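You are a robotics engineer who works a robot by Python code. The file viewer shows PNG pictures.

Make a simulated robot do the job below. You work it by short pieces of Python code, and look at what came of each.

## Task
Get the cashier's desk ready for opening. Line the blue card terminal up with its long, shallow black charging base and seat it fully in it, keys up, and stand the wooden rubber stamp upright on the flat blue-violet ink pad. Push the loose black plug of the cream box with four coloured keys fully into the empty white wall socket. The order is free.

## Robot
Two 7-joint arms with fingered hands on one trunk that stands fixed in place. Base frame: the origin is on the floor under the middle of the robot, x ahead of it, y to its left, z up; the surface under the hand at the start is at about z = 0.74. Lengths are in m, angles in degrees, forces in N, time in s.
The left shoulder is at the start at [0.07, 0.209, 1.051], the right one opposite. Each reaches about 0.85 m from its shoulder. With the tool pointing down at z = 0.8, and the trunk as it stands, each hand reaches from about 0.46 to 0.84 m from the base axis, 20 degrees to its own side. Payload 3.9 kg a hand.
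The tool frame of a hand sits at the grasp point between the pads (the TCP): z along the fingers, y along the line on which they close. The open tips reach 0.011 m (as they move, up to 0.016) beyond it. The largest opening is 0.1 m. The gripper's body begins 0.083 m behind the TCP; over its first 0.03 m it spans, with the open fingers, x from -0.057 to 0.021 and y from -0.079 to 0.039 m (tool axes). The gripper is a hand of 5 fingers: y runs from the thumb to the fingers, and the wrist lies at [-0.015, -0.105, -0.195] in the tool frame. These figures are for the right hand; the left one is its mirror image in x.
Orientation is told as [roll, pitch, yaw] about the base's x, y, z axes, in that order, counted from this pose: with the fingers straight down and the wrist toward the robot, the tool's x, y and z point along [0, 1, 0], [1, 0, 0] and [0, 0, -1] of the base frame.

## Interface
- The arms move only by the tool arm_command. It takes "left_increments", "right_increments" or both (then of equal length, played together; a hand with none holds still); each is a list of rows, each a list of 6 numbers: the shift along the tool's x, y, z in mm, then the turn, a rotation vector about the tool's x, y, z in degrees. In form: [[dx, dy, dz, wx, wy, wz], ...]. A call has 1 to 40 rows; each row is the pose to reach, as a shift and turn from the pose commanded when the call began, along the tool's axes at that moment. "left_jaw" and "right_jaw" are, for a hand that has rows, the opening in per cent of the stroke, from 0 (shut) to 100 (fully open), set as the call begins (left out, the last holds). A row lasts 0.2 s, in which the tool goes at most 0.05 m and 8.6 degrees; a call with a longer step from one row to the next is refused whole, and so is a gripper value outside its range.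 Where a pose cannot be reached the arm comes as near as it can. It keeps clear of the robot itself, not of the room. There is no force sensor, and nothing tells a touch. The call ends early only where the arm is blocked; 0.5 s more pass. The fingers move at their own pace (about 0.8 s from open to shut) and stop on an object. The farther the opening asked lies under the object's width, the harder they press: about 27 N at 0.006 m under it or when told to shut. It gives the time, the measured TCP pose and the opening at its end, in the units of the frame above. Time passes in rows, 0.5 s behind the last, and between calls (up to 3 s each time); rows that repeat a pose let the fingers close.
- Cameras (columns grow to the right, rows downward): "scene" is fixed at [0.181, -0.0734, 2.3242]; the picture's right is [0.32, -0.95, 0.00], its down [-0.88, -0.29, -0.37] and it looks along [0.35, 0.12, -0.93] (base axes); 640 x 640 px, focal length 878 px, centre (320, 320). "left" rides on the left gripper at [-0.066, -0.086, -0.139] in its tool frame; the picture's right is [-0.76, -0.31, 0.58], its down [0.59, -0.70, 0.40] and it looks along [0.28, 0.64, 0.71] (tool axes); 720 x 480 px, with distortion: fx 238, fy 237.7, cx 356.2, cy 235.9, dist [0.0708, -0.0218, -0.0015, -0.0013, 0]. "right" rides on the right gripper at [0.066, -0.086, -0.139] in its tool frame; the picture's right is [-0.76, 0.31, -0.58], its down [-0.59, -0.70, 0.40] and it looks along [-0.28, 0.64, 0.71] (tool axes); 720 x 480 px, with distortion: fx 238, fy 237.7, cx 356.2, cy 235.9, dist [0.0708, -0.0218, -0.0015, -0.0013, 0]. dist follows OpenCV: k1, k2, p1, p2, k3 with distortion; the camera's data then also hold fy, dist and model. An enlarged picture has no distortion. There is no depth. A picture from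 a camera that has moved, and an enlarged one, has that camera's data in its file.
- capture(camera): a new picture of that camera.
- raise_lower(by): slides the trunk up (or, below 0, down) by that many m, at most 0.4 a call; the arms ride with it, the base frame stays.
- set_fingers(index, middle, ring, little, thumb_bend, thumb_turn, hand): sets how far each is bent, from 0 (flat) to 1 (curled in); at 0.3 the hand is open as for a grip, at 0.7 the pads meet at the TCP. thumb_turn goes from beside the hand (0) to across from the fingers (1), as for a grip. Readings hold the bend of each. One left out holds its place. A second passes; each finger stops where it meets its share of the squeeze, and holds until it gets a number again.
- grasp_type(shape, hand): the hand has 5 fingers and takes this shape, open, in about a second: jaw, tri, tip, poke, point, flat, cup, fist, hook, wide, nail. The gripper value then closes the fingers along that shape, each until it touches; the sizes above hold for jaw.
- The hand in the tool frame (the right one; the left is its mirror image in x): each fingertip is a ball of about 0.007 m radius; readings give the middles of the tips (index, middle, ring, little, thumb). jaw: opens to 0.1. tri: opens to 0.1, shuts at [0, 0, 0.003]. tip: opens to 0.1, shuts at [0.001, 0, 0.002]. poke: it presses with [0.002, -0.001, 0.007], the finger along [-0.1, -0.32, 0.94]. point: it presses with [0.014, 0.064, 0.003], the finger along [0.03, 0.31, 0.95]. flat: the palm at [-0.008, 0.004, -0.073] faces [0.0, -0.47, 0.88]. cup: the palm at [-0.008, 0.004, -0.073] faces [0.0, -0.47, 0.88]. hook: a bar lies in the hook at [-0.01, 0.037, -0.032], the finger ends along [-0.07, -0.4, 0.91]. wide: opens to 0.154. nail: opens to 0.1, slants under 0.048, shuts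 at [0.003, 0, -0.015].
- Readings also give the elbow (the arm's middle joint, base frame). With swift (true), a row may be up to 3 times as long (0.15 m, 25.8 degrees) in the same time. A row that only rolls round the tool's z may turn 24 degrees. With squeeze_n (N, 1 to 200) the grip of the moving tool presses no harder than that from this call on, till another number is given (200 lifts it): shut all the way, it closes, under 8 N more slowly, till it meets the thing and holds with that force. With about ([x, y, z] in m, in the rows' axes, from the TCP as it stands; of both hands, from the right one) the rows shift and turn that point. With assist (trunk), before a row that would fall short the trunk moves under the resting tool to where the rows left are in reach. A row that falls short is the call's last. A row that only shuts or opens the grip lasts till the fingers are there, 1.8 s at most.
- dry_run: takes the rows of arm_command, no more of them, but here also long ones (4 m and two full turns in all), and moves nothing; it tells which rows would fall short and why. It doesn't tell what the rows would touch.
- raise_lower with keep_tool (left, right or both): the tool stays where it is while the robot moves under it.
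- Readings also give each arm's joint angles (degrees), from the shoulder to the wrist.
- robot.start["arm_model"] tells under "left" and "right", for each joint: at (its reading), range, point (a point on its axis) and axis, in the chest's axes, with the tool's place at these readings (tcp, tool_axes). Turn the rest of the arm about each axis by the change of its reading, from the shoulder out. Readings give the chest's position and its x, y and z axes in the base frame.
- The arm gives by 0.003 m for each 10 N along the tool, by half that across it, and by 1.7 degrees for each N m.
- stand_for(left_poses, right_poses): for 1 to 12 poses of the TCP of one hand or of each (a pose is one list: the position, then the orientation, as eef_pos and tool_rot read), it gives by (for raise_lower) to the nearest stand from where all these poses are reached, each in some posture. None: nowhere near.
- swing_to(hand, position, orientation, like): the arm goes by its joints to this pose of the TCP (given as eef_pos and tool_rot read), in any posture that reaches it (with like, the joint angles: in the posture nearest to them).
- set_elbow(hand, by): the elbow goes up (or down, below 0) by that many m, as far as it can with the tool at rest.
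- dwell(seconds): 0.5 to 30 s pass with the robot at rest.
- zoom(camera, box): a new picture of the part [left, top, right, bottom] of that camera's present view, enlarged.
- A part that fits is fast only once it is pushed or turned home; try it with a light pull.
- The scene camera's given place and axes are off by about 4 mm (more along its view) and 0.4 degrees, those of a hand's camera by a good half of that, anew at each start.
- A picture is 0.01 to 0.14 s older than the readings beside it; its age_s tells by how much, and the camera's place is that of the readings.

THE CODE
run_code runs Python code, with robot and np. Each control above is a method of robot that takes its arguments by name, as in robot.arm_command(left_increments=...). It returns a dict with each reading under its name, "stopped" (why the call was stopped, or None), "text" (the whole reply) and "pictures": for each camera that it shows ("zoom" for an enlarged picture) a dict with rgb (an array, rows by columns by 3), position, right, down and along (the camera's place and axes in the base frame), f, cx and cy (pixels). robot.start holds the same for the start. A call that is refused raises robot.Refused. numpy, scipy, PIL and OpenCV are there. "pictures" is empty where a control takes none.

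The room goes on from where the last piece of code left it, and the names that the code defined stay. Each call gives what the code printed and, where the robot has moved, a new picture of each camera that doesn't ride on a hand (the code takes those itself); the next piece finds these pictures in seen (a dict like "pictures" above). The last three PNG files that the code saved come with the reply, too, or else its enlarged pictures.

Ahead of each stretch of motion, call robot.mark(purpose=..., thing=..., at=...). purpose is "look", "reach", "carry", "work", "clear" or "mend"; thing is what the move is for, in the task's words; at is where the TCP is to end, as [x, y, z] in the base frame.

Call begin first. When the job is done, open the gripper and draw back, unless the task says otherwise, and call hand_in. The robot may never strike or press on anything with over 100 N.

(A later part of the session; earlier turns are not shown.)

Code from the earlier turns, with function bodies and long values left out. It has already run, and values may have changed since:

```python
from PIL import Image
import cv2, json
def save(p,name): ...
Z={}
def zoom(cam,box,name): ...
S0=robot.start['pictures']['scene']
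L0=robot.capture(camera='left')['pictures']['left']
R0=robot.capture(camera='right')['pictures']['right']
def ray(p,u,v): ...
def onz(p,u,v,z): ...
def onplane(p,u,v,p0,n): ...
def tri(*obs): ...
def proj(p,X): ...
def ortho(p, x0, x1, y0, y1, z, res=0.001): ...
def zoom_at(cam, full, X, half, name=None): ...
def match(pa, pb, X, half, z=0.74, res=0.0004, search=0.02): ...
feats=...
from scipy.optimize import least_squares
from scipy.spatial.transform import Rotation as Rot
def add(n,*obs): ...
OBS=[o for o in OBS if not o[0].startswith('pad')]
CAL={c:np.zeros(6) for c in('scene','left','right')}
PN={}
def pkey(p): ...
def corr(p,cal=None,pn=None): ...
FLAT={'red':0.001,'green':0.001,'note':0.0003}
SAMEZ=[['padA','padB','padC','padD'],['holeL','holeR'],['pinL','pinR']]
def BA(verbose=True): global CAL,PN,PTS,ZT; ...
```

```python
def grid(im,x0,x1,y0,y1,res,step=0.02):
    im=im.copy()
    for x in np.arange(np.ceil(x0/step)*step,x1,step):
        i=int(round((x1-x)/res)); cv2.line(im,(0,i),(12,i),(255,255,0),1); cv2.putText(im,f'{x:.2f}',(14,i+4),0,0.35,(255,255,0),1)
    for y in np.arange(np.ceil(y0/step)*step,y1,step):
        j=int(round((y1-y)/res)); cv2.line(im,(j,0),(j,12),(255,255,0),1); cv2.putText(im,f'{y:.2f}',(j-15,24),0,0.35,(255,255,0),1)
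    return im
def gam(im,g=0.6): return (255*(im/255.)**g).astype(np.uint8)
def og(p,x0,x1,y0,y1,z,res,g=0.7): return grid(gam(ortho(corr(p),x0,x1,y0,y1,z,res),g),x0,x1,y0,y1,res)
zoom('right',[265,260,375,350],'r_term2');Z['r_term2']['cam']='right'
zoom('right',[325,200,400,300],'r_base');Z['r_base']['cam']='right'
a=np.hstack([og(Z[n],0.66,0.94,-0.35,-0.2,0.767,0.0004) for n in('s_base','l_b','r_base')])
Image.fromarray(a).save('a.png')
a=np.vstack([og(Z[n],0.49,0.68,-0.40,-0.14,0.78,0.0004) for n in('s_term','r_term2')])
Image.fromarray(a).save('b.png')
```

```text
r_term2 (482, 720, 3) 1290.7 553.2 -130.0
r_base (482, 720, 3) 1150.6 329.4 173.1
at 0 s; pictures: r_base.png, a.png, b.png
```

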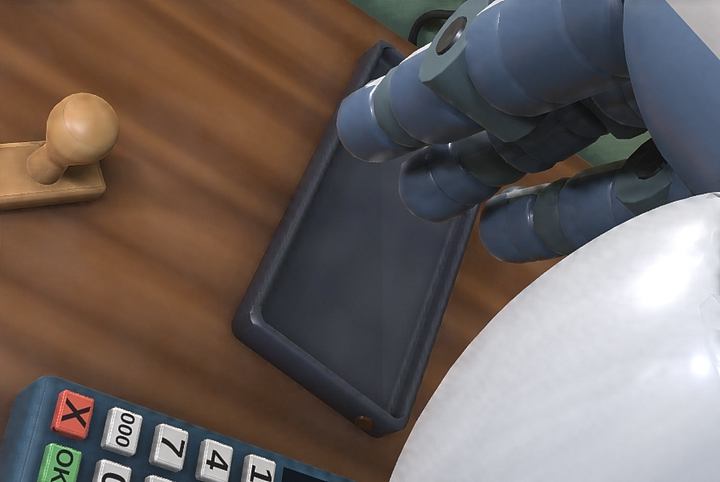

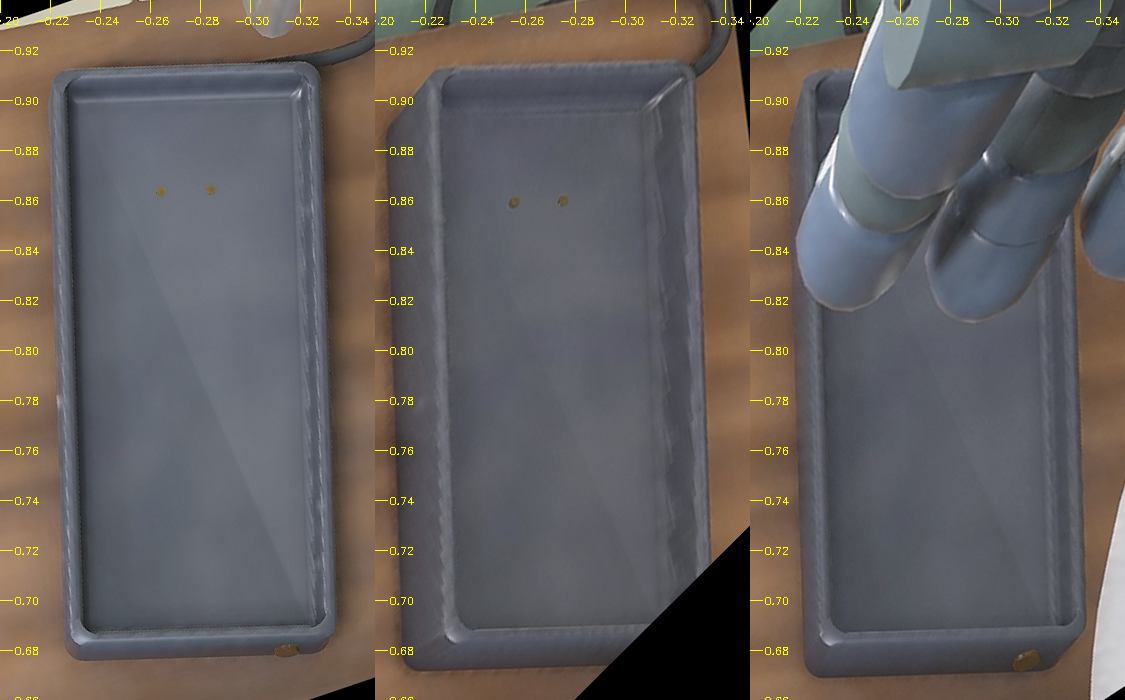

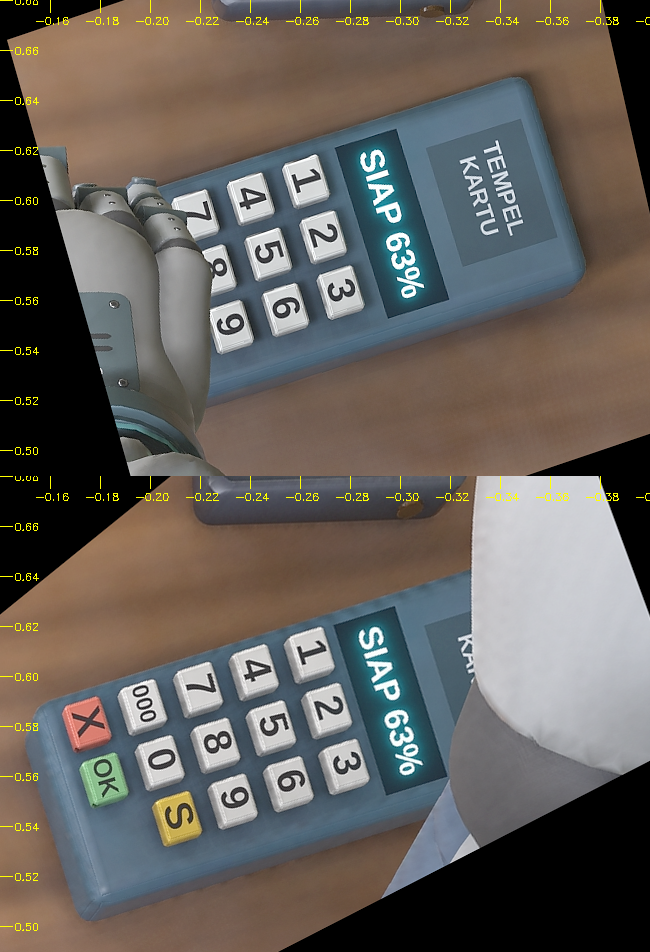

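```python
from scipy.spatial.transform import Slerp
RB=np.array([[0,1,0],[1,0,0],[0,0,-1.]])
def rpy2R(r): return Rot.from_euler('xyz',r,degrees=True).as_matrix()@RB
def R2rpy(R): return Rot.from_matrix(R@RB.T).as_euler('xyz',degrees=True)
def rx(a): return Rot.from_euler('x',a,degrees=True).as_matrix()
def ry(a): return Rot.from_euler('y',a,degrees=True).as_matrix()
def rz(a): return Rot.from_euler('z',a,degrees=True).as_matrix()
AM=robot.start['arm_model']
def fk(h,q,cz=1.0505):
    m=AM[h]; R=np.eye(3); t=np.zeros(3); pts=[]
    for i in range(7):
        ax=np.array(m['axis'][i]); ax=ax/np.linalg.norm(ax); p=np.array(m['point'][i])
        pts.append(R@p+t+[0,0,cz])
        Ri=Rot.from_rotvec(ax*np.radians(q[i]-m['at'][i])).as_matrix()
        t=R@(p-Ri@p)+t; R=R@Ri
    T=np.array(m['tool_axes']).T; U,_,Vt=np.linalg.svd(T); T=U@Vt
    return R@np.array(m['tcp'])+t+[0,0,cz],R@T,np.array(pts)
def ik(h,p,R,q0,cz=1.0505,w=0.00002,margin=2):
    lo,hi=np.array(AM[h]['range']).T; lo=lo+margin; hi=hi-margin
    q0=np.clip(q0,lo+1e-3,hi-1e-3)
    def f(q):
        pp,RR,_=fk(h,q,cz)
        return np.concatenate([pp-p,0.2*Rot.from_matrix(RR@R.T).as_rotvec(),w*(q-q0)])
    s=least_squares(f,q0,bounds=(lo,hi))
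    return s.x,np.linalg.norm(s.fun[:3])*1000,np.degrees(np.linalg.norm(s.fun[3:6])/0.2)
qR=np.array(robot.start['right_joint angles']); qL=np.array(robot.start['left_joint angles'])
for cz in(1.0505,0.95):
  for a in(30,35,40,45,50):
    for off in(0,0.015,0.03):
        Rp=rpy2R([0,0,16.3])@ry(-a); Rq=rpy2R([0,0,91.4])@ry(-a)
        q1,e1,r1=ik('right',np.array([0.577,-0.263,0.77])-off*np.array([.28,-.96,0]),Rp,qR,cz)
        q2,e2,r2=ik('right',np.array([0.799-off,-0.2775,0.78]),Rq,q1,cz)
        print(cz,a,off,Rq[:,2].round(2),q1.round(0),round(e1,1),q2.round(0),round(e2,1),round(r2,1))
```

```text
1.0505 30 0 [ 0.5   0.01 -0.87] [ 119.   51.   39.  113.   23.   64. -138.] 0.0 [  86.   18.   41.   11.   26.  -70. -111.] 24.7 7.0
1.0505 30 0.015 [ 0.5   0.01 -0.87] [ 118.   49.   39.  114.   23.   65. -136.] 0.0 [  86.   19.   42.   11.   27.  -73. -110.] 17.3 5.0
1.0505 30 0.03 [ 0.5   0.01 -0.87] [ 118.   46.   39.  115.   23.   67. -135.] 0.0 [  86.   20.   43.   11.   27.  -76. -109.] 10.1 3.0
1.0505 35 0 [ 0.57  0.01 -0.82] [ 119.   47.   37.  113.   19.   68. -136.] 0.0 [  85.   19.   44.   11.   26.  -68. -116.] 18.6 5.1
1.0505 35 0.015 [ 0.57  0.01 -0.82] [ 119.   45.   37.  114.   19.   70. -135.] 0.0 [  85.   20.   45.   11.   27.  -71. -115.] 11.1 3.1
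1.0505 35 0.03 [ 0.57  0.01 -0.82] [ 119.   42.   37.  115.   19.   72. -134.] 0.0 [  85.   20.   45.   11.   27.  -74. -114.] 3.9 1.1
1.0505 40 0 [ 0.64  0.02 -0.77] [ 119.   42.   35.  114.   16.   73. -135.] 0.0 [  83.   20.   48.   11.   26.  -67. -121.] 12.7 3.5
1.0505 40 0.015 [ 0.64  0.02 -0.77] [ 119.   40.   35.  114.   16.   74. -134.] 0.0 [  84.   20.   47.   11.   28.  -69. -120.] 5.2 1.5
1.0505 40 0.03 [ 0.64  0.02 -0.77] [ 119.   37.   35.  115.   17.   76. -133.] 0.0 [  89.   26.   45.   24.   26.  -64. -123.] 0.1 0.0
1.0505 45 0 [ 0.71  0.02 -0.71] [ 119.   38.   33.  113.   13.   77. -134.] 0.0 [  82.   20.   50.   11.   28.  -65. -127.] 7.3 1.9
1.0505 45 0.015 [ 0.71  0.02 -0.71] [ 119.   35.   33.  114.   14.   79. -133.] 0.0 [  85.   23.   48.   17.   28.  -65. -128.] 0.3 0.1
1.0505 45 0.03 [ 0.71  0.02 -0.71] [ 119.   32.   33.  114.   15.   80. -132.] 0.0 [  92.   31.   46.   36.   25.  -55. -133.] 0.1 0.0
1.0505 50 0 [ 0.77  0.02 -0.64] [ 119.   33.   30.  113.   11.   81. -133.] 0.0 [  81.   21.   51.   12.   30.  -64. -134.] 2.4 0.6
1.0505 50 0.015 [ 0.77  0.02 -0.64] [ 119.   30.   31.  113.   12.   83. -132.] 0.0 [  88.   30.   50.   31.   27.  -54. -140.] 0.1 0.0
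1.0505 50 0.03 [ 0.77  0.02 -0.64] [ 119.   27.   31.  114.   14.   84. -131.] 0.0 [  92.   35.   49.   43.   25.  -48. -143.] 0.0 0.0
0.95 30 0 [ 0.5   0.01 -0.87] [ 134.   53.   38.  116.   38.   67. -152.] 0.0 [  95.   18.   33.   11.   33.  -79. -101.] 20.2 6.1
0.95 30 0.015 [ 0.5   0.01 -0.87] [ 134.   51.   39.  117.   38.   69. -150.] 0.0 [  95.   19.   34.   11.   33.  -82. -100.] 13.3 4.0
0.95 30 0.03 [ 0.5   0.01 -0.87] [ 134.   49.   40.  118.   38.   70. -148.] 0.0 [ 96.  19.  35.  11.  34. -85. -99.] 6.4 2.0
0.95 35 0 [ 0.57  0.01 -0.82] [ 135.   49.   37.  117.   34.   70. -150.] 0.0 [  94.   19.   36.   11.   33.  -77. -106.] 13.6 4.0
0.95 35 0.015 [ 0.57  0.01 -0.82] [ 135.   47.   38.  118.   34.   72. -148.] 0.0 [  95.   19.   36.   11.   33.  -80. -105.] 6.6 2.0
0.95 35 0.03 [ 0.57  0.01 -0.82] [ 134.   45.   38.  119.   34.   73. -146.] 0.0 [  98.   22.   35.   18.   33.  -79. -105.] 0.3 0.1
0.95 40 0 [ 0.64  0.02 -0.77] [ 135.   46.   35.  118.   30.   74. -148.] 0.0 [  94.   20.   38.   11.   33.  -75. -111.] 7.2 2.1
0.95 40 0.015 [ 0.64  0.02 -0.77] [ 135.   43.   36.  119.   30.   75. -146.] 0.0 [  96.   22.   38.   15.   33.  -76. -111.] 0.4 0.1
0.95 40 0.03 [ 0.64  0.02 -0.77] [ 135.   41.   37.  119.   31.   76. -145.] 0.0 [ 105.   28.   34.   35.   30.  -65. -117.] 0.1 0.0
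0.95 45 0 [ 0.71  0.02 -0.71] [ 135.   41.   33.  118.   26.   77. -146.] 0.0 [  93.   21.   40.   13.   33.  -73. -117.] 1.2 0.3
0.95 45 0.015 [ 0.71  0.02 -0.71] [ 135.   39.   34.  119.   27.   78. -145.] 0.0 [ 103.   28.   37.   34.   30.  -62. -123.] 0.1 0.0
0.95 45 0.03 [ 0.71  0.02 -0.71] [ 135.   36.   35.  119.   28.   80. -144.] 0.0 [ 108.   33.   35.   44.   28.  -57. -126.] 0.0 0.0
0.95 50 0 [ 0.77  0.02 -0.64] [ 135.   37.   31.  119.   23.   80. -145.] 0.0 [ 100.   28.   41.   31.   31.  -60. -129.] 0.1 0.0
0.95 50 0.015 [ 0.77  0.02 -0.64] [ 135.   34.   32.  119.   24.   82. -144.] 0.0 [ 105.   33.   39.   42.   29.  -54. -132.] 0.0 0.0
0.95 50 0.03 [ 0.77  0.02 -0.64] [ 135.   32.   33.  119.   25.   83. -142.] 0.0 [ 109.   36.   37.   51.   28.  -50. -135.] 0.0 0.0
at 0 s; pictures: none, as the robot has not moved
```

```python
sp=corr(Z['s_plug2'])
for z in(0.77,0.79):
    C=[onz(sp,u,v,z) for u,v in[(268,170),(430,255),(300,442),(138,352)]]
    print(z,np.array(C),np.mean(C,0),[np.linalg.norm(C[i]-C[i-1]) for i in range(4)], np.degrees(np.arctan2(*(C[0]+C[1]-C[2]-C[3])[1::-1])))
print('pin foot',onz(sp,397,415,ZT))
# wall edge
for p,uv in[(Z['l_pad'],(0,391)),(Z['l_pad'],(403,0)),(Z['r_pad'],(313,0)),(Z['r_pad'],(719,277)),(Z['l_sock'],(272,481)),(Z['l_sock'],(719,46)),(Z['r_sock'],(0,198)),(Z['r_sock'],(420,481))]:
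    print(onz(corr(p),*uv,ZT))
rng=np.random.default_rng(0)
def sols(h,p,R,cz=1.0505,n=25):
    lo,hi=np.array(AM[h]['range']).T; out=[]
    for i in range(n):
        q,e,r=ik(h,p,R,rng.uniform(lo,hi),cz,w=1e-6)
        if e<0.5 and r<0.3: out.append(q)
    return np.array(out)
for yaw in(84,-96):
    print(yaw); print(sols('left',np.array([0.615,0.55,0.78]),rpy2R([0,0,yaw]),n=12).round(0))
nw=np.array([np.cos(np.radians(10)),np.sin(np.radians(10)),0]); tw=np.array([-nw[1],nw[0],0])
Rs=np.stack([[0,0,-1],tw,nw],1)
print('sock');print(sols('left',np.array([0.825,0.323,0.843]),Rs,n=12).round(0))
```

```text
0.77 [[0.6362 0.5678 0.77  ]
 [0.6309 0.5363 0.77  ]
 [0.594  0.5429 0.77  ]
 [0.5999 0.5745 0.77  ]] [0.6153 0.5554 0.77  ] [np.float64(0.03684629605599064), np.float64(0.03188496407253907), np.float64(0.037448925390294166), np.float64(0.03215696647338114)] -10.279766842895802
0.79 [[0.6303 0.5595 0.79  ]
 [0.6251 0.5285 0.79  ]
 [0.5887 0.5349 0.79  ]
 [0.5945 0.5661 0.79  ]] [0.6097 0.5473 0.79  ] [np.float64(0.03637283484904099), np.float64(0.03147525413723397), np.float64(0.036967720620422174), np.float64(0.03174376140834013)] -10.279766842895915
pin foot [0.6104 0.5397 0.7446]
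[0.8674 0.171  0.7446]
[ 0.9222 -0.094   0.7446]
[0.8877 0.074  0.7446]
[ 0.9509 -0.2458  0.7446]
[0.8132 0.4268 0.7446]
[0.8774 0.1199 0.7446]
[0.816  0.4152 0.7446]
[0.849  0.2557 0.7446]
84
[[  54.   47.  144.   58.  -16.  111. -137.]
 [ 100.   -2.  -57.   58. -161.   49. -139.]
 [ 114.   40.   21.   58.  -64.  -70.  118.]
 [  62.   52.  126.   58.   -2.  107. -130.]
 [  90.   -6.  -76.   58. -138.   57. -150.]
 [ 100.   -2.  -57.   58. -161.   49. -138.]
 [  82.   -7.  -90.   58. -125.   64. -156.]
 [ 114.   17.  -20.   58.  135.   49. -108.]
 [ 112.   43.   27.   58.   70.   73. -102.]
 [ 116.   23.  -10.   58.  -33.  -53.  104.]]
-96
[]
sock
[[  82.   -7.  -20.   25.  -80.  -62. -122.]
 [  74.   11.   67.   25.  -17.   76.    7.]
 [  70.   12.   85.   25.  -33.   75.    3.]
 [  75.   10.   63.   25. -151.  -76. -130.]
 [  64.   11.  112.   25.  -55.   73.   -2.]
 [  74.   11.   69.   25. -157.  -76. -131.]
 [  82.   -5.  -12.   25.   59.   64.   24.]
 [  79.    7.   40.   25.    7.   74.   13.]
 [  63.   10.  117.   26.  160.  -72. -143.]]
at 0 s; pictures: none, as the robot has not moved
```

```python
wy=11.4
nw=np.array([np.cos(np.radians(wy)),np.sin(np.radians(wy)),0]); tw=np.array([-nw[1],nw[0],0])
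def plugR(p,c,a,opt):
    z=np.cos(np.radians(a))*p+np.sin(np.radians(a))*c
    x=np.cos(np.radians(a))*c-np.sin(np.radians(a))*p
    if opt=='A': x=-x
    return np.stack([x,np.cross(z,x),z],1)
c0=np.array([np.cos(np.radians(-10)),np.sin(np.radians(-10)),0]); dn=np.array([0,0,-1.])
def summ(h,p,R,cz=1.0505,n=14):
    s=sols(h,p,R,cz,n)
    if len(s)==0: return 'none'
    lo,hi=np.array(AM[h]['range']).T
    mg=np.minimum(s-lo,hi-s).min(1)
    o=np.argsort(-mg)[:4]
    return '\n'.join(f'     {s[i].round(0)} margin {mg[i]:.0f} elbow {fk(h,s[i],cz)[2][3].round(2)}' for i in o)
for opt in'AB':
  for a in(15,30,45):
    print(opt,a,'pick\n',summ('left',np.array([0.611,0.549,0.778]),plugR(dn,c0,a,opt)))
    print(' sock\n',summ('left',np.array([0.825,0.323,0.843]),plugR(nw,dn,a,opt)))
```

```text
A 15 pick
      [102.  67.  58.  76.  38.  73. -91.] margin 68 elbow [0.21 0.46 1.06]
     [  76.   69.   95.   76.   25.   81. -100.] margin 52 elbow [0.2  0.47 1.02]
     [123.  54.  22.  76.  59.  57. -80.] margin 47 elbow [0.23 0.44 1.12]
     [126.  26. -13.  76. -61. -29. 121.] margin 44 elbow [0.29 0.34 1.18]
 sock
      [101.  21.   3.  46. -91.  51. -42.] margin 44 elbow [0.34 0.31 1.07]
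     [  91.   38.   54.   46. -138.   32.  -30.] margin 26 elbow [0.31 0.37 1.04]
     [ 64.  40. 116.  46. 140.  28.  11.] margin 24 elbow [0.29 0.37 0.96]
     [ 88.  -4. -61.  46. -43.  74. -30.] margin 19 elbow [0.36 0.22 1.03]
A 30 pick
      [ 77.  78.  88.  86.  24.  64. -77.] margin 58 elbow [0.16 0.48 1.03]
     [114.  73.  41.  86.  33.  56. -67.] margin 56 elbow [0.17 0.48 1.07]
     [126.  67.  24.  86.  38.  50. -59.] margin 44 elbow [0.19 0.47 1.1 ]
     [125.  18. -26.  86.  33.   8.  27.] margin 41 elbow [0.31 0.31 1.18]
 sock
      [  76.   37.  104.   36.  -34.  -40. -125.] margin 34 elbow [0.31 0.36 1.  ]
     [ 100.   23.   11.   36. -125.   45.   -4.] margin 34 elbow [0.34 0.31 1.07]
     [ 69.  34. 123.  36. 104.  45.  37.] margin 24 elbow [0.31 0.35 0.98]
     [  74.   -1. -110.   36.  -21.   76.    7.] margin 22 elbow [0.35 0.23 0.98]
A 45 pick
      [ 62.  83.  97.  91.  12.  50. -51.] margin 50 elbow [0.13 0.49 1.02]
     [121.  77.  30.  91.  14.  45. -37.] margin 49 elbow [0.15 0.49 1.07]
     [133.  44. -10.  91.   9.  31.  17.] margin 37 elbow [0.24 0.41 1.17]
     [133.  65.   7.  91.  15.  39. -18.] margin 37 elbow [0.18 0.47 1.12]
 sock
 none
B 15 pick
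 none
 sock
      [ 68.  16. 107.  36. -35.  79. -25.] margin 34 elbow [0.34 0.26 0.95]
     [89. 10. 40. 36. 22. 73. -4.] margin 33 elbow [0.36 0.24 1.02]
     [  93.    2.   14.   36.  -97.  -66. -140.] margin 25 elbow [0.36 0.21 1.04]
     [  82.   15.   65.   36. -136.  -78. -148.] margin 24 elbow [0.35 0.26 1.  ]
B 30 pick
 none
 sock
      [ 80.  16.  84.  33.   0.  79. -37.] margin 31 elbow [0.35 0.26 1.  ]
     [ 92.  10.  42.  33.  39.  71. -25.] margin 31 elbow [0.36 0.24 1.04]
     [ 91.  11.  45.  33.  36.  72. -26.] margin 31 elbow [0.36 0.24 1.03]
     [ 94.   7.  29.  33.  52.  67. -22.] margin 30 elbow [0.36 0.23 1.05]
B 45 pick
 none
 sock
 none
at 0 s; pictures: none, as the robot has not moved
```

```python
def best(h,p,R,cz,n=8):
    lo,hi=np.array(AM[h]['range']).T; out=[]
    for i in range(n):
        q,e,r=ik(h,p,R,rng.uniform(lo,hi),cz,w=1e-6); out.append((e+3*r,-np.minimum(q-lo,hi-q).min(),q))
    out.sort(key=lambda t:(round(t[0]),t[1])); return out[0]
for cz in(0.95,):
  for a in(30,35,40):
    for dy in(0,10,20):
      for b in(0,8):
        c=rz(dy)@c0
        R=Rot.from_rotvec(c*np.radians(b)).as_matrix()@plugR(dn,c,a,'B')
        e,m,q=best('left',np.array([0.611,0.549,0.778]),R,cz)
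        print(cz,a,dy,b,round(e,1),q.round(0))
    e,m,q=best('left',np.array([0.825,0.323,0.843]),plugR(nw,dn,a,'B'),cz); print('  sock',round(e,1),q.round(0))
```

```text
0.95 30 0 0 29.2 [  87.   39. -118.   11.  -65.  133.  -19.]
0.95 30 0 8 11.3 [ 87.  47. 131.  11.  49. 122.  -8.]
0.95 30 10 0 8.8 [ 85.  49. 128.  11.  62. 118.   4.]
0.95 30 10 8 0.0 [ 111.   51.   24.   29.   30.  -97. -114.]
0.95 30 20 0 0.0 [ 97.  63.  76.  35.  -8. -93. -97.]
0.95 30 20 8 0.0 [ 106.   21.  -65.   45. -118.  109.  -10.]
  sock 0.0 [ 90.  21.  85.  43.   1.  88. -48.]
0.95 35 0 0 21.4 [  85.   40. -122.   11.  -56.  132.  -21.]
0.95 35 0 8 4.0 [ 87.  49. 123.  11.  62. 119. -10.]
0.95 35 10 0 0.0 [ 102.   43.  -16.   16.   93. -112. -115.]
0.95 35 10 8 0.0 [ 114.   59.   38.   38.   12.  -89. -117.]
0.95 35 20 0 0.0 [ 108.   26.  -57.   44. -120.  110.  -14.]
0.95 35 20 8 0.0 [ 72.  69. 121.  52. -41. -88. -91.]
  sock 0.0 [ 78.  14. 126.  37. -31.  92. -68.]
0.95 40 0 0 14.4 [  83.   51.  131.   11.  -32. -121. -109.]
0.95 40 0 8 0.0 [102.  54.  46.  22. 138. 105. -10.]
0.95 40 10 0 0.0 [  80.   63.  109.   32.  -18. -101. -106.]
0.95 40 10 8 0.0 [114.  65.  45.  45. 136.  83.  12.]
0.95 40 20 0 0.0 [ 69.  72. 119.  51. 103.  84.  32.]
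0.95 40 20 8 0.0 [  87.   75.   94.   57.  -30.  -76. -102.]
  sock 0.0 [ 98.  12.  63.  29.  33.  83. -57.]
at 0 s; pictures: none, as the robot has not moved
```

```python
CMD={}
for h in('left','right'):
    p,R,_=fk(h,AM[h]['at']); CMD[h]=[p,R]
LAST=robot.start
def show(r,h):
    print('t',r['time'],'stopped',r['stopped'],h,np.array(r[h+'_eef_pos']),r[h+'_tool_rot'],'open',r[h+'_opening'],'| cmd',CMD[h][0],R2rpy(CMD[h][1]).round(1))
    print('   q',r[h+'_joint angles'],'elbow',r[h+'_elbow'],'chest',r['chest position'])
    print('   bend',r[h+'_bend'],'tips',r[h+'_fingertips'])
def path(h,wps,vmax=0.036,wmax=7.0,nmin=3,blend=True,start=None):
    # smooth path through waypoints (p,R), eased at both ends
    P=[np.array((start or CMD[h])[0])]+[np.array(w[0],float) for w in wps]; Rs=[(start or CMD[h])[1]]+[w[1] for w in wps]
    cost=[max(np.linalg.norm(P[i+1]-P[i])/vmax,np.degrees(Rot.from_matrix(Rs[i].T@Rs[i+1]).magnitude())/wmax,1e-3) for i in range(len(wps))]
    s=np.concatenate([[0],np.cumsum(cost)]); T=s[-1]
    n=max(nmin,int(np.ceil(T+1.5)))
    k=np.arange(n)+0.5; v=np.minimum(1,np.minimum(k,n-k)/2.0); u=np.cumsum(v)/v.sum()*T; u[-1]=T
    sl=Slerp(s,Rot.from_matrix(Rs)); P=np.array(P)
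    def at(t): return np.array([np.interp(t,s,P[:,j]) for j in range(3)])
    out=[]
    for t in u:
        w=min(0.8,t,T-t) if blend else 0
        pos=np.mean([at(t+d) for d in np.linspace(-w,w,7)],0)
        out.append((pos,sl(min(t,T)).as_matrix()))
    return out
def rows(h,poses):
    p0,R0_=CMD[h]
    return [[*map(float,R0_.T@(p-p0)*1000),*map(float,np.degrees(Rot.from_matrix(R0_.T@R).as_rotvec()))] for p,R in poses]
def go(h,poses,jaw=None,**kw):
    global LAST
    a={h+'_increments':rows(h,poses)}
    if jaw is not None: a[h+'_jaw']=jaw
    r=robot.arm_command(**a,**kw); LAST=r
    CMD[h]=[np.array(poses[-1][0]),poses[-1][1]]
    show(r,h)
    if r['stopped'] or 'short' in r['text']: print(r['text'])
    return r
def dry(h,poses):
    r=robot.dry_run(**{h+'_increments':rows(h,poses)}); print(r['text'][:900]); return r
def cap(cam,name=None):
    p=robot.capture(camera=cam)['pictures'][cam]; p['cam']=cam
    if name: Z[name]=p; save(p,name+'.png')
    return p
def zoom(cam,box,name):
    p=robot.zoom(camera=cam,box=[int(b) for b in box])['pictures']['zoom']; p['cam']=cam; Z[name]=p; save(p,name+'.png'); return p
robot.mark(purpose='reach',thing='blue card terminal',at=[0.568,-0.245,0.768])
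r=robot.raise_lower(by=-0.1); print(r['text'])
for h in CMD: CMD[h][0]=CMD[h][0]+[0,0,-0.1]
r=robot.grasp_type(shape='tri',hand='right'); show(r,'right'); show(r,'left')
R1=cap('right','R1'); L1=cap('left','L1')
```

```text
time: 1.8
left_eef_pos: [0.4749, 0.2868, 1.0181]
left_tool_rot: [0.1, 0.1, 3.0]
left_opening: 0.0996
left_shape: jaw
left_bend: [0.3, 0.3, 0.3, 0.3, 0.3, 0.98]
left_fingertips: [[-0.006, 0.0546, -0.0004], [0.011, 0.0567, 0.0041], [0.0284, 0.0582, -0.0001], [0.0422, 0.0536, -0.0206], [-0.0003, -0.0584, 0.0028]]
left_joint angles: [169.3, 68.2, 46.2, 110.5, 70.4, 99.5, -172.3]
left_elbow: [0.1156, 0.4693, 1.0755]
right_eef_pos: [0.4549, -0.1305, 0.9919]
right_tool_rot: [0.0, -0.1, 2.9]
right_opening: 0.0999
right_shape: jaw
right_bend: [0.3, 0.3, 0.3, 0.3, 0.3, 0.98]
right_fingertips: [[0.0058, 0.0547, -0.0004], [-0.011, 0.0576, 0.004], [-0.0282, 0.0573, 0.0002], [-0.0433, 0.0529, -0.0207], [0.0005, -0.0578, 0.0027]]
right_joint angles: [156.4, 53.0, 61.2, 118.9, 77.0, 91.0, -149.5]
right_elbow: [0.1606, -0.4221, 1.1266]
trunk travel left (down, up): [-0.592, 0.248]
chest position: [0.0007, -0.0005, 0.9519]
chest axes: [[1.0, 0.0, 0.0003], [0.0, 1.0, 0.0], [-0.0003, 0.0, 1.0]]
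t 2.7 stopped None right [ 0.4554 -0.1308  0.9921] [0.0, 0.0, 2.9] open 0.0997 | cmd [ 0.4558 -0.131   0.9917] [0. 0. 3.]
   q [156.3, 53.1, 61.1, 118.9, 77.0, 91.0, -149.5] elbow [0.1603, -0.4227, 1.1257] chest [0.001, -0.0005, 0.9519]
   bend [0.31, 0.3, 0.9, 0.91, 0.29, 0.98] tips [[0.0091, 0.0557, 0.0001], [-0.0092, 0.0573, 0.0042], [-0.0237, -0.0152, -0.0354], [-0.0351, -0.0134, -0.0398], [0.0005, -0.0578, 0.0027]]
t 2.7 stopped None left [0.4752 0.2868 1.0176] [0.1, 0.1, 3.0] open 0.0996 | cmd [0.476  0.2876 1.0176] [-0. -0.  3.]
   q [169.3, 68.2, 46.2, 110.6, 70.4, 99.4, -172.3] elbow [0.114, 0.4678, 1.0732] chest [0.001, -0.0005, 0.9519]
   bend [0.3, 0.3, 0.3, 0.3, 0.3, 0.98] tips [[-0.006, 0.0546, -0.0004], [0.011, 0.0567, 0.0041], [0.0284, 0.0582, -0.0001], [0.0422, 0.0536, -0.0206], [-0.0003, -0.0584, 0.0028]]
at 3 s; pictures: scene, R1.png, L1.png
```

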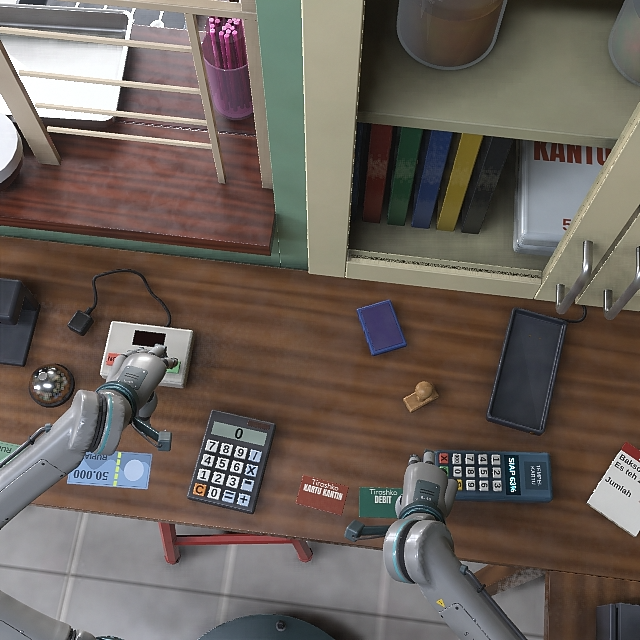

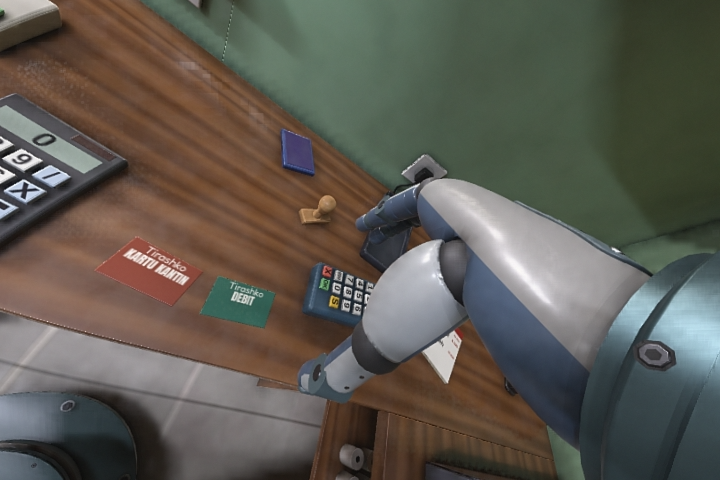

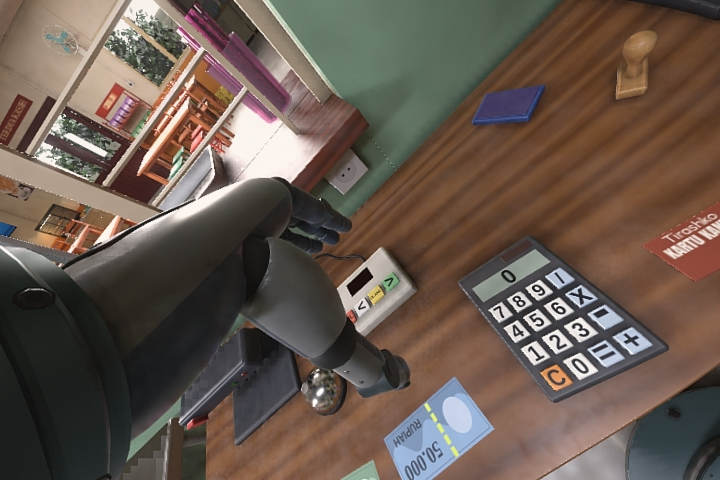

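```python
S1=cap('scene')
REF={n:[o for o in OBS if o[0]==n and o[1]['cam']=='scene'][0] for n in('red','green','note','calc0','calcp','gkey','tkeys')}
def auto(cam,full,names,half=0.02,thr=0.75):
    for n in names:
        _,ps,u,v=REF[n]; X=onz(corr(ps),u,v,PTS[n][2])
        try: pb=zoom_at(cam,full,X,0.06)
        except Exception as e: print(n,'out'); continue
        Xb,sc=match(corr(ps),corr(pb),X,half,X[2],search=0.01)
        print(n,cam,(Xb-X)*1000,round(sc,2))
        if sc>thr: OBS.append((n,pb,*proj(corr(pb),Xb)[0]))
auto('left',L1,['red','note','calc0','calcp','gkey'])
auto('right',R1,['red','green','calc0'])
zoom('left',[305,135,395,205],'l1_sock')
zoom('scene',[425,430,565,520],'s1_term')
zoom('right',[295,250,385,335],'r1_term')
```

```text
red left [0.6835 0.5103 0.    ] 0.98
note left [0.0548 0.9279 0.    ] 0.98
calc0 left [0.6804 0.4147 0.    ] 0.97
calcp left [0.5468 0.2423 0.    ] 0.96
gkey left [-0.0317  0.6161  0.    ] 0.94
red right [-0.2202  0.6615  0.    ] 0.97
green right [-0.3512  0.8037  0.    ] 0.99
calc0 right [0.209  0.9524 0.    ] 0.94
at 3 s; pictures: l1_sock.png, s1_term.png, r1_term.png
```

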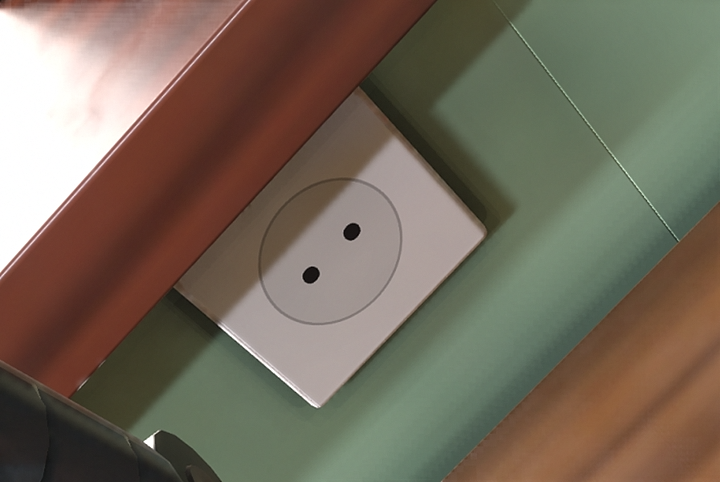

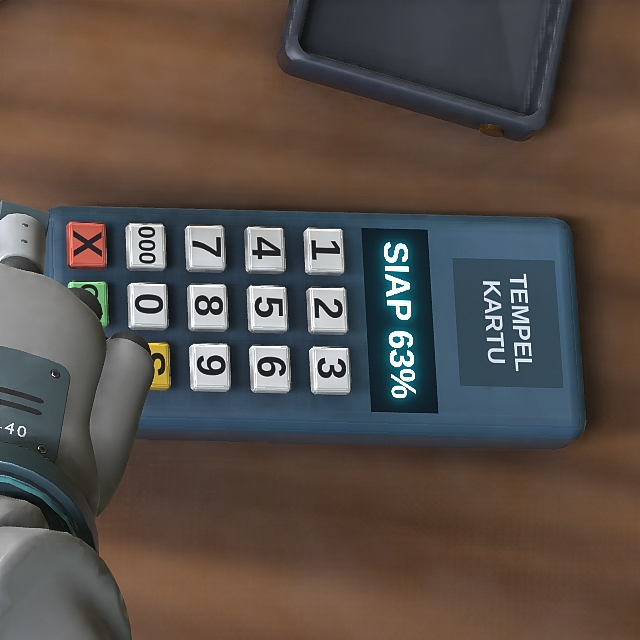

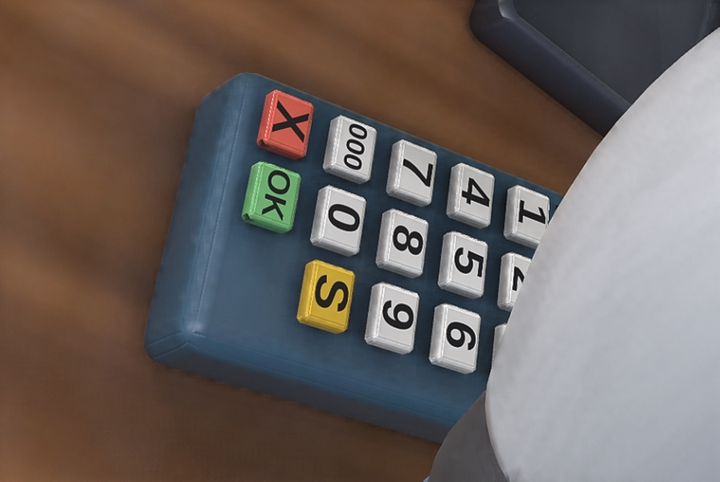

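```python
add('holeL',('l1_sock',311,275)); add('holeR',('l1_sock',351.5,231.5))
add('keyX',('s1_term',86,244),('r1_term',289,121))
add('key0',('s1_term',148.5,304),('r1_term',344,217))
add('key6',('s1_term',271,367.5),('r1_term',461,336))
BA()
def overlay(p,polys,name=None,g=0.7,cols=None):
    im=np.ascontiguousarray(gam(p['rgb'],g)); q=corr(p)
    for i,P in enumerate(polys):
        uv=proj(q,np.array(P)); col=(cols or [(255,255,0),(255,0,255),(0,255,0),(0,255,255)])[i%len(cols or [0]*4)]
        if len(uv)==1: cv2.circle(im,tuple(int(round(a)) for a in uv[0]),3,col,1,cv2.LINE_AA)
        else: cv2.polylines(im,[np.round(uv*16).astype(np.int32)],True,col,1,cv2.LINE_AA,4)
    if name: Image.fromarray(im).save(name)
    return im
def rect(c,yaw,L,W,z):
    R=rz(yaw); return np.array([np.array([c[0],c[1],z])+R@[a*L/2,b*W/2,0] for a,b in[(1,1),(1,-1),(-1,-1),(-1,1)]])
st=corr(Z['s1_term'])
sc=np.array([onz(st,u,v,0.779) for u,v in[(362,228),(428.5,229),(438,412.5),(371,412)]]); print('screen',sc,sc.mean(0))
tp=np.array([onz(st,u,v,0.779) for u,v in[(453,259),(555,260),(563,387),(460,386.5)]]); print('tempel',tp,tp.mean(0))
print(np.degrees(np.arctan2(*(sc[0]+sc[1]-sc[2]-sc[3])[1::-1])),np.degrees(np.arctan2(*(tp[0]+tp[1]-tp[2]-tp[3])[1::-1])),np.degrees(np.arctan2(*(tp.mean(0)-PTS['key0'])[1::-1])))
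a=np.vstack([og(Z[n],0.48,0.67,-0.40,-0.13,0.777,0.0004) for n in('s1_term','r1_term')])
Image.fromarray(a).save('b.png')
```

```text
cost 8.663967571786717 table z 0.7446230057504302
scene [ 0.43    0.9625 -2.5706] [-0.2969 -0.0361 -0.2248]
left [-0.1436  1.0292  1.9429] [-0.0332 -0.0133  0.0405]
right [0.5952 0.0065 1.7836] [-0.0018  0.0827  0.088 ]
('left', np.float64(0.3924), np.float64(0.2166), np.float64(1.2579)) [ 0.0821  0.2306 -0.0953] [0.0266 0.0018 0.0112]
('left', np.float64(0.3929), np.float64(0.2164), np.float64(1.1582)) [-0.123  -0.0968 -0.0241] [-0.0154  0.006  -0.0123]
('right', np.float64(0.3669), np.float64(-0.0682), np.float64(1.1306)) [ 0.0698 -0.1928 -0.0018] [-0.0228 -0.008  -0.0019]
('right', np.float64(0.3671), np.float64(-0.0688), np.float64(1.2298)) [ 0.0212  0.1017 -0.014 ] [ 0.0231 -0.0096 -0.0217]
calc0 [0.5086 0.192  0.7606] [0.2, 0.1, 0.1, 0.0, 0.2]
calcp [0.4083 0.1538 0.7687] [0.2, 0.1, 0.1, 0.1]
gkey [0.5767 0.3538 0.7852] [0.2, 0.2, 0.1]
green [ 0.4851 -0.0917  0.7456] [0.0, 0.0, 0.0]
holeL [0.8382 0.3359 0.8435] [0.1, 0.1, 0.1]
holeR [0.8421 0.3172 0.8435] [0.1, 0.1, 0.0]
key0 [ 0.5638 -0.202   0.787 ] [0.0, 0.0]
key6 [ 0.5552 -0.2531  0.7868] [0.1, 0.1]
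keyX [ 0.5787 -0.1727  0.7868] [0.0, 0.0]
knob [ 0.6829 -0.1039  0.8037] [0.4, 0.7, 1.1]
ledgeB [0.7998 0.2273 0.9144] [0.0, 0.0]
note [0.3783 0.3945 0.7449] [0.1, 0.1, 0.0]
padA [0.8135 0.0556 0.7581] [0.2, 0.3, 0.1]
padB [0.8469 0.0097 0.7581] [0.2, 0.4, 0.2]
padC [ 0.7771 -0.0405  0.7581] [0.4, 0.1, 0.5]
padD [0.7434 0.0052 0.7581] [0.5, 0.5, 0.7]
pinL [ 0.868  -0.265   0.7564] [0.2, 0.2]
pinR [ 0.8687 -0.2853  0.7564] [0.1, 0.1]
red [0.4549 0.0137 0.7456] [0.2, 0.3, 0.1, 0.1, 0.1]
tkeys [ 0.5741 -0.257   0.7865] [0.0, 0.0]
screen [[ 0.6214 -0.2738  0.779 ]
 [ 0.6294 -0.2985  0.779 ]
 [ 0.5609 -0.3192  0.779 ]
 [ 0.5528 -0.2948  0.779 ]] [ 0.5911 -0.2966  0.779 ]
tempel [[ 0.6209 -0.3104  0.779 ]
 [ 0.6333 -0.3482  0.779 ]
 [ 0.5859 -0.3625  0.779 ]
 [ 0.5733 -0.3248  0.779 ]] [ 0.6033 -0.3365  0.779 ]
16.938970747980804 16.862159069618716 -73.60881302501281
at 3 s; pictures: b.png
```

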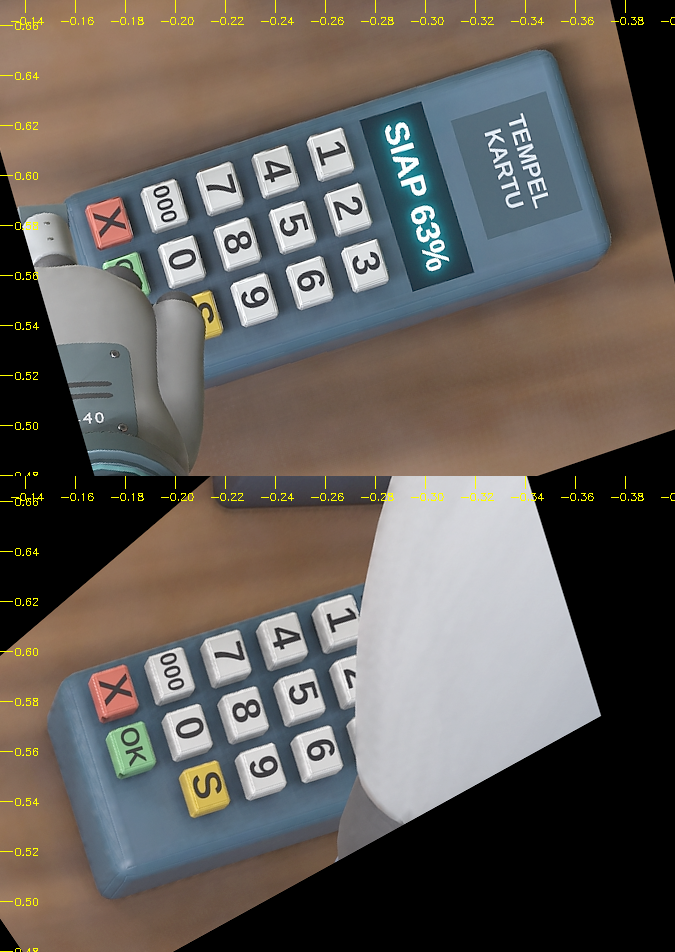

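```python
TY=-73.2; ta=rz(TY)@[1,0,0]; tb=rz(TY)@[0,1,0]
TC=np.array([0.5911,-0.2966,0])-0.0345*ta; print(TC)
TL,TW=0.212,0.086
pol=[rect(TC,TY,TL,TW,0.775),rect(TC,TY,TL,TW,ZT+0.003)]
overlay(Z['s1_term'],pol,'a.png'); 
im=np.vstack([overlay(Z['r1_term'],pol),overlay(Z['r_term2'],pol)]); Image.fromarray(im).save('b.png')
BC=np.array([0.7985,-0.2772,0]); BY=1.5
pol=[rect(BC,BY,0.231,0.107,0.765),rect(BC,BY,0.219,0.095,0.767),rect(BC,BY,0.231,0.107,ZT+0.002),rect(BC,BY,0.216,0.092,0.755)]
im=overlay(Z['s_base'],pol); im2=np.vstack([overlay(Z['l_b'],pol)[:320],overlay(Z['r_base'],pol)[150:470]]); Image.fromarray(np.hstack([im,im2])).save('c.png')
```

```text
[ 0.5811 -0.2636  0.    ]
at 3 s; pictures: a.png, b.png, c.png
```

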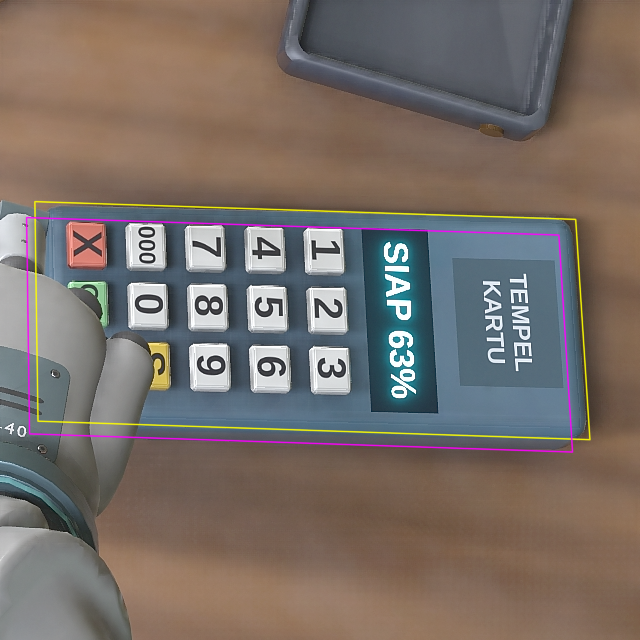

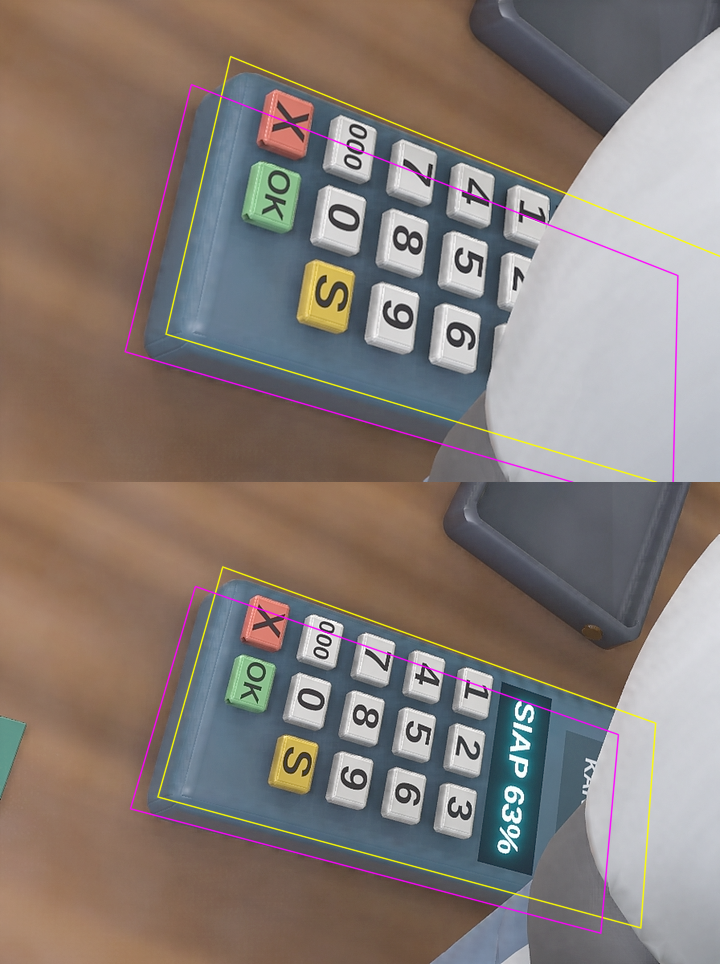

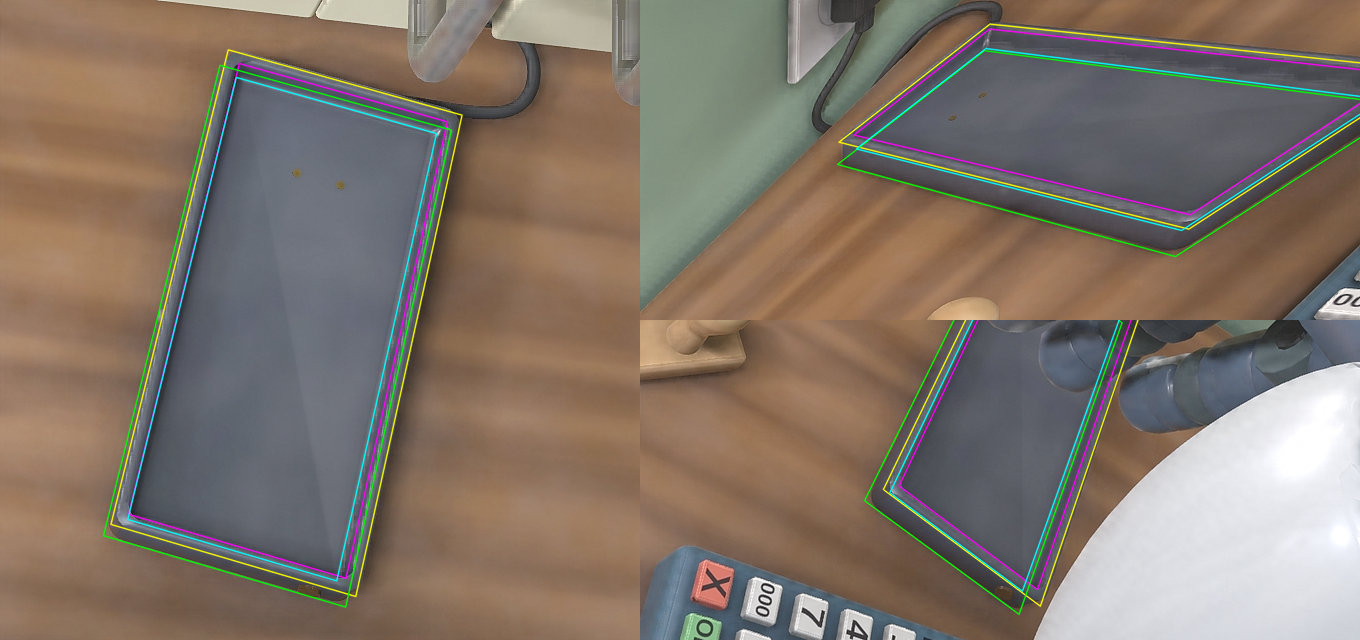

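```python
TC=TC+0.0012*ta-0.0004*tb; TL,TW=0.207,0.084
A_T=43; OFF=0.016
Rp=rpy2R([0,0,TY+90])@ry(-A_T); pg=TC-OFF*ta+[0,0,0.770]
ba=rz(BY)@[1,0,0]
Rq=rpy2R([0,0,BY+90])@ry(-A_T); pq=BC-OFF*ba+[0,0,0.781]
print(pg,pq)
dry('right',[(pg+[0,0,0.05],Rp),(pg,Rp),(pg+[0,0,0.06],Rp),(pq+[0,0,0.04],Rq),(pq,Rq)])
P=path('right',[(pg+[0,0,0.09],Rp),(pg+[0,0,0.045],Rp)]); print(len(P))
robot.mark(purpose='reach',thing='blue card terminal',at=list(map(float,pg)))
r=go('right',P,jaw=100)
R2=cap('right','R2')
zoom('scene',[400,400,580,580],'s2')
```

```text
[ 0.5765 -0.2495  0.77  ] [ 0.7825 -0.2776  0.781 ]
every row is in reach
right fingertips at the last pose, as now bent (base frame): [[0.774, -0.223, 0.775], [0.79, -0.22, 0.784], [0.777, -0.293, 0.823], [0.78, -0.291, 0.835], [0.786, -0.336, 0.779]]
10
t 5.2 stopped None right [ 0.5758 -0.2487  0.8142] [-42.8, 0.2, 16.8] open 0.0997 | cmd [ 0.5765 -0.2495  0.815 ] [-43.    0.   16.8]
   q [141.3, 41.4, 35.3, 118.5, 35.4, 76.1, -151.5] elbow [0.2315, -0.3857, 1.1115] chest [-0.0004, -0.0004, 0.9511]
   bend [0.31, 0.3, 0.93, 0.95, 0.29, 0.98] tips [[0.0091, 0.0557, 0.0001], [-0.0092, 0.0573, 0.0042], [-0.0238, -0.016, -0.0411], [-0.0327, -0.0164, -0.0481], [0.0005, -0.0578, 0.0027]]
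at 5 s; pictures: scene, R2.png, s2.png
```

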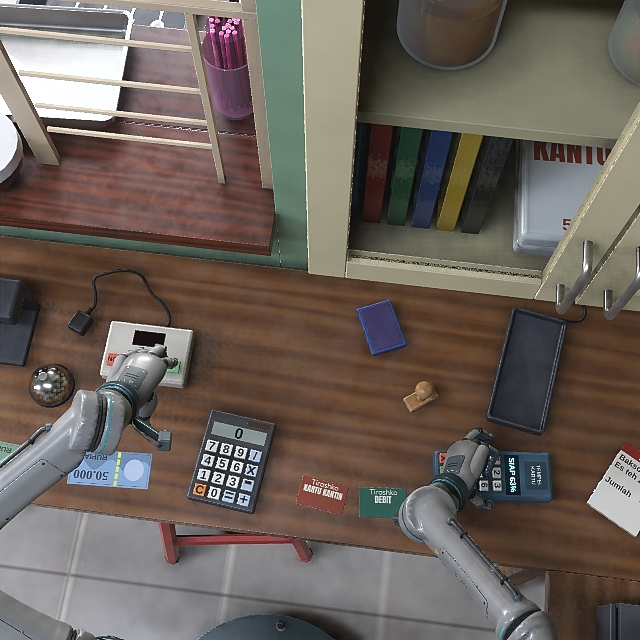

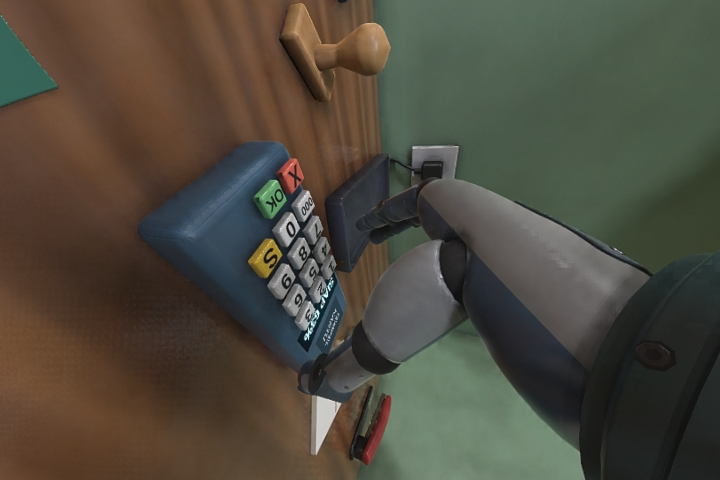

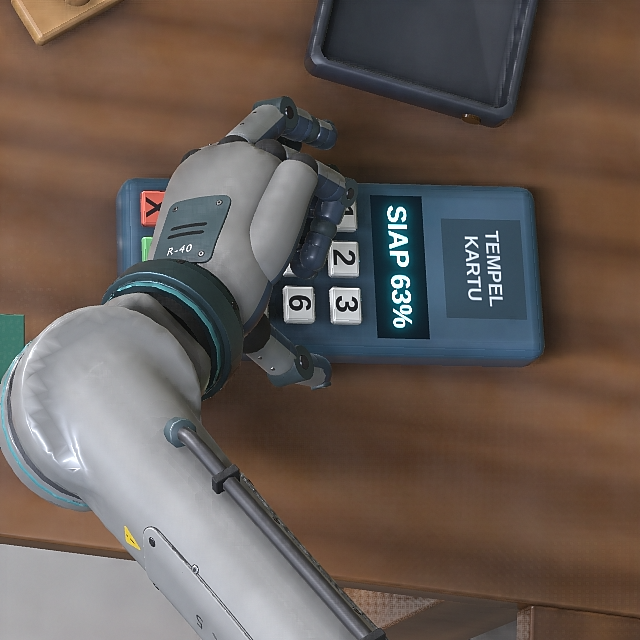

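```python
zoom('right',[130,120,400,400],'r2_term')
zoom('right',[265,0,405,110],'r2_stamp')
zoom('right',[310,130,470,280],'r2_base')
def tips(r,h):
    R=rpy2R(r[h+'_tool_rot']); return np.array(r[h+'_eef_pos'])+np.array(r[h+'_fingertips'])@R.T
T=tips(LAST,'right'); print(T)
pol=[rect(TC,TY,TL,TW,0.775),rect(TC,TY,TL,TW,ZT+0.003),rect(TC,TY,TL-0.012,TW-0.012,0.780)]+[[t] for t in T]+[[PTS[k]] for k in('keyX','key0','key6')]
overlay(Z['r2_term'],pol,'a.png'); overlay(Z['s2'],pol,'b.png')
pol=[rect(BC,BY,0.231,0.107,0.765),rect(BC,BY,0.219,0.095,0.767),rect(BC,BY,0.231,0.107,ZT+0.002)]
Image.fromarray(np.vstack([overlay(Z['r2_base'],pol),Z['r2_stamp']['rgb']])).save('c.png')
```

```text
[[ 0.6272 -0.2263  0.8077]
 [ 0.6334 -0.2413  0.8172]
 [ 0.5576 -0.2433  0.8606]
 [ 0.5578 -0.2451  0.8718]
 [ 0.5209 -0.2668  0.8121]]
at 5 s; pictures: a.png, b.png, c.png
```

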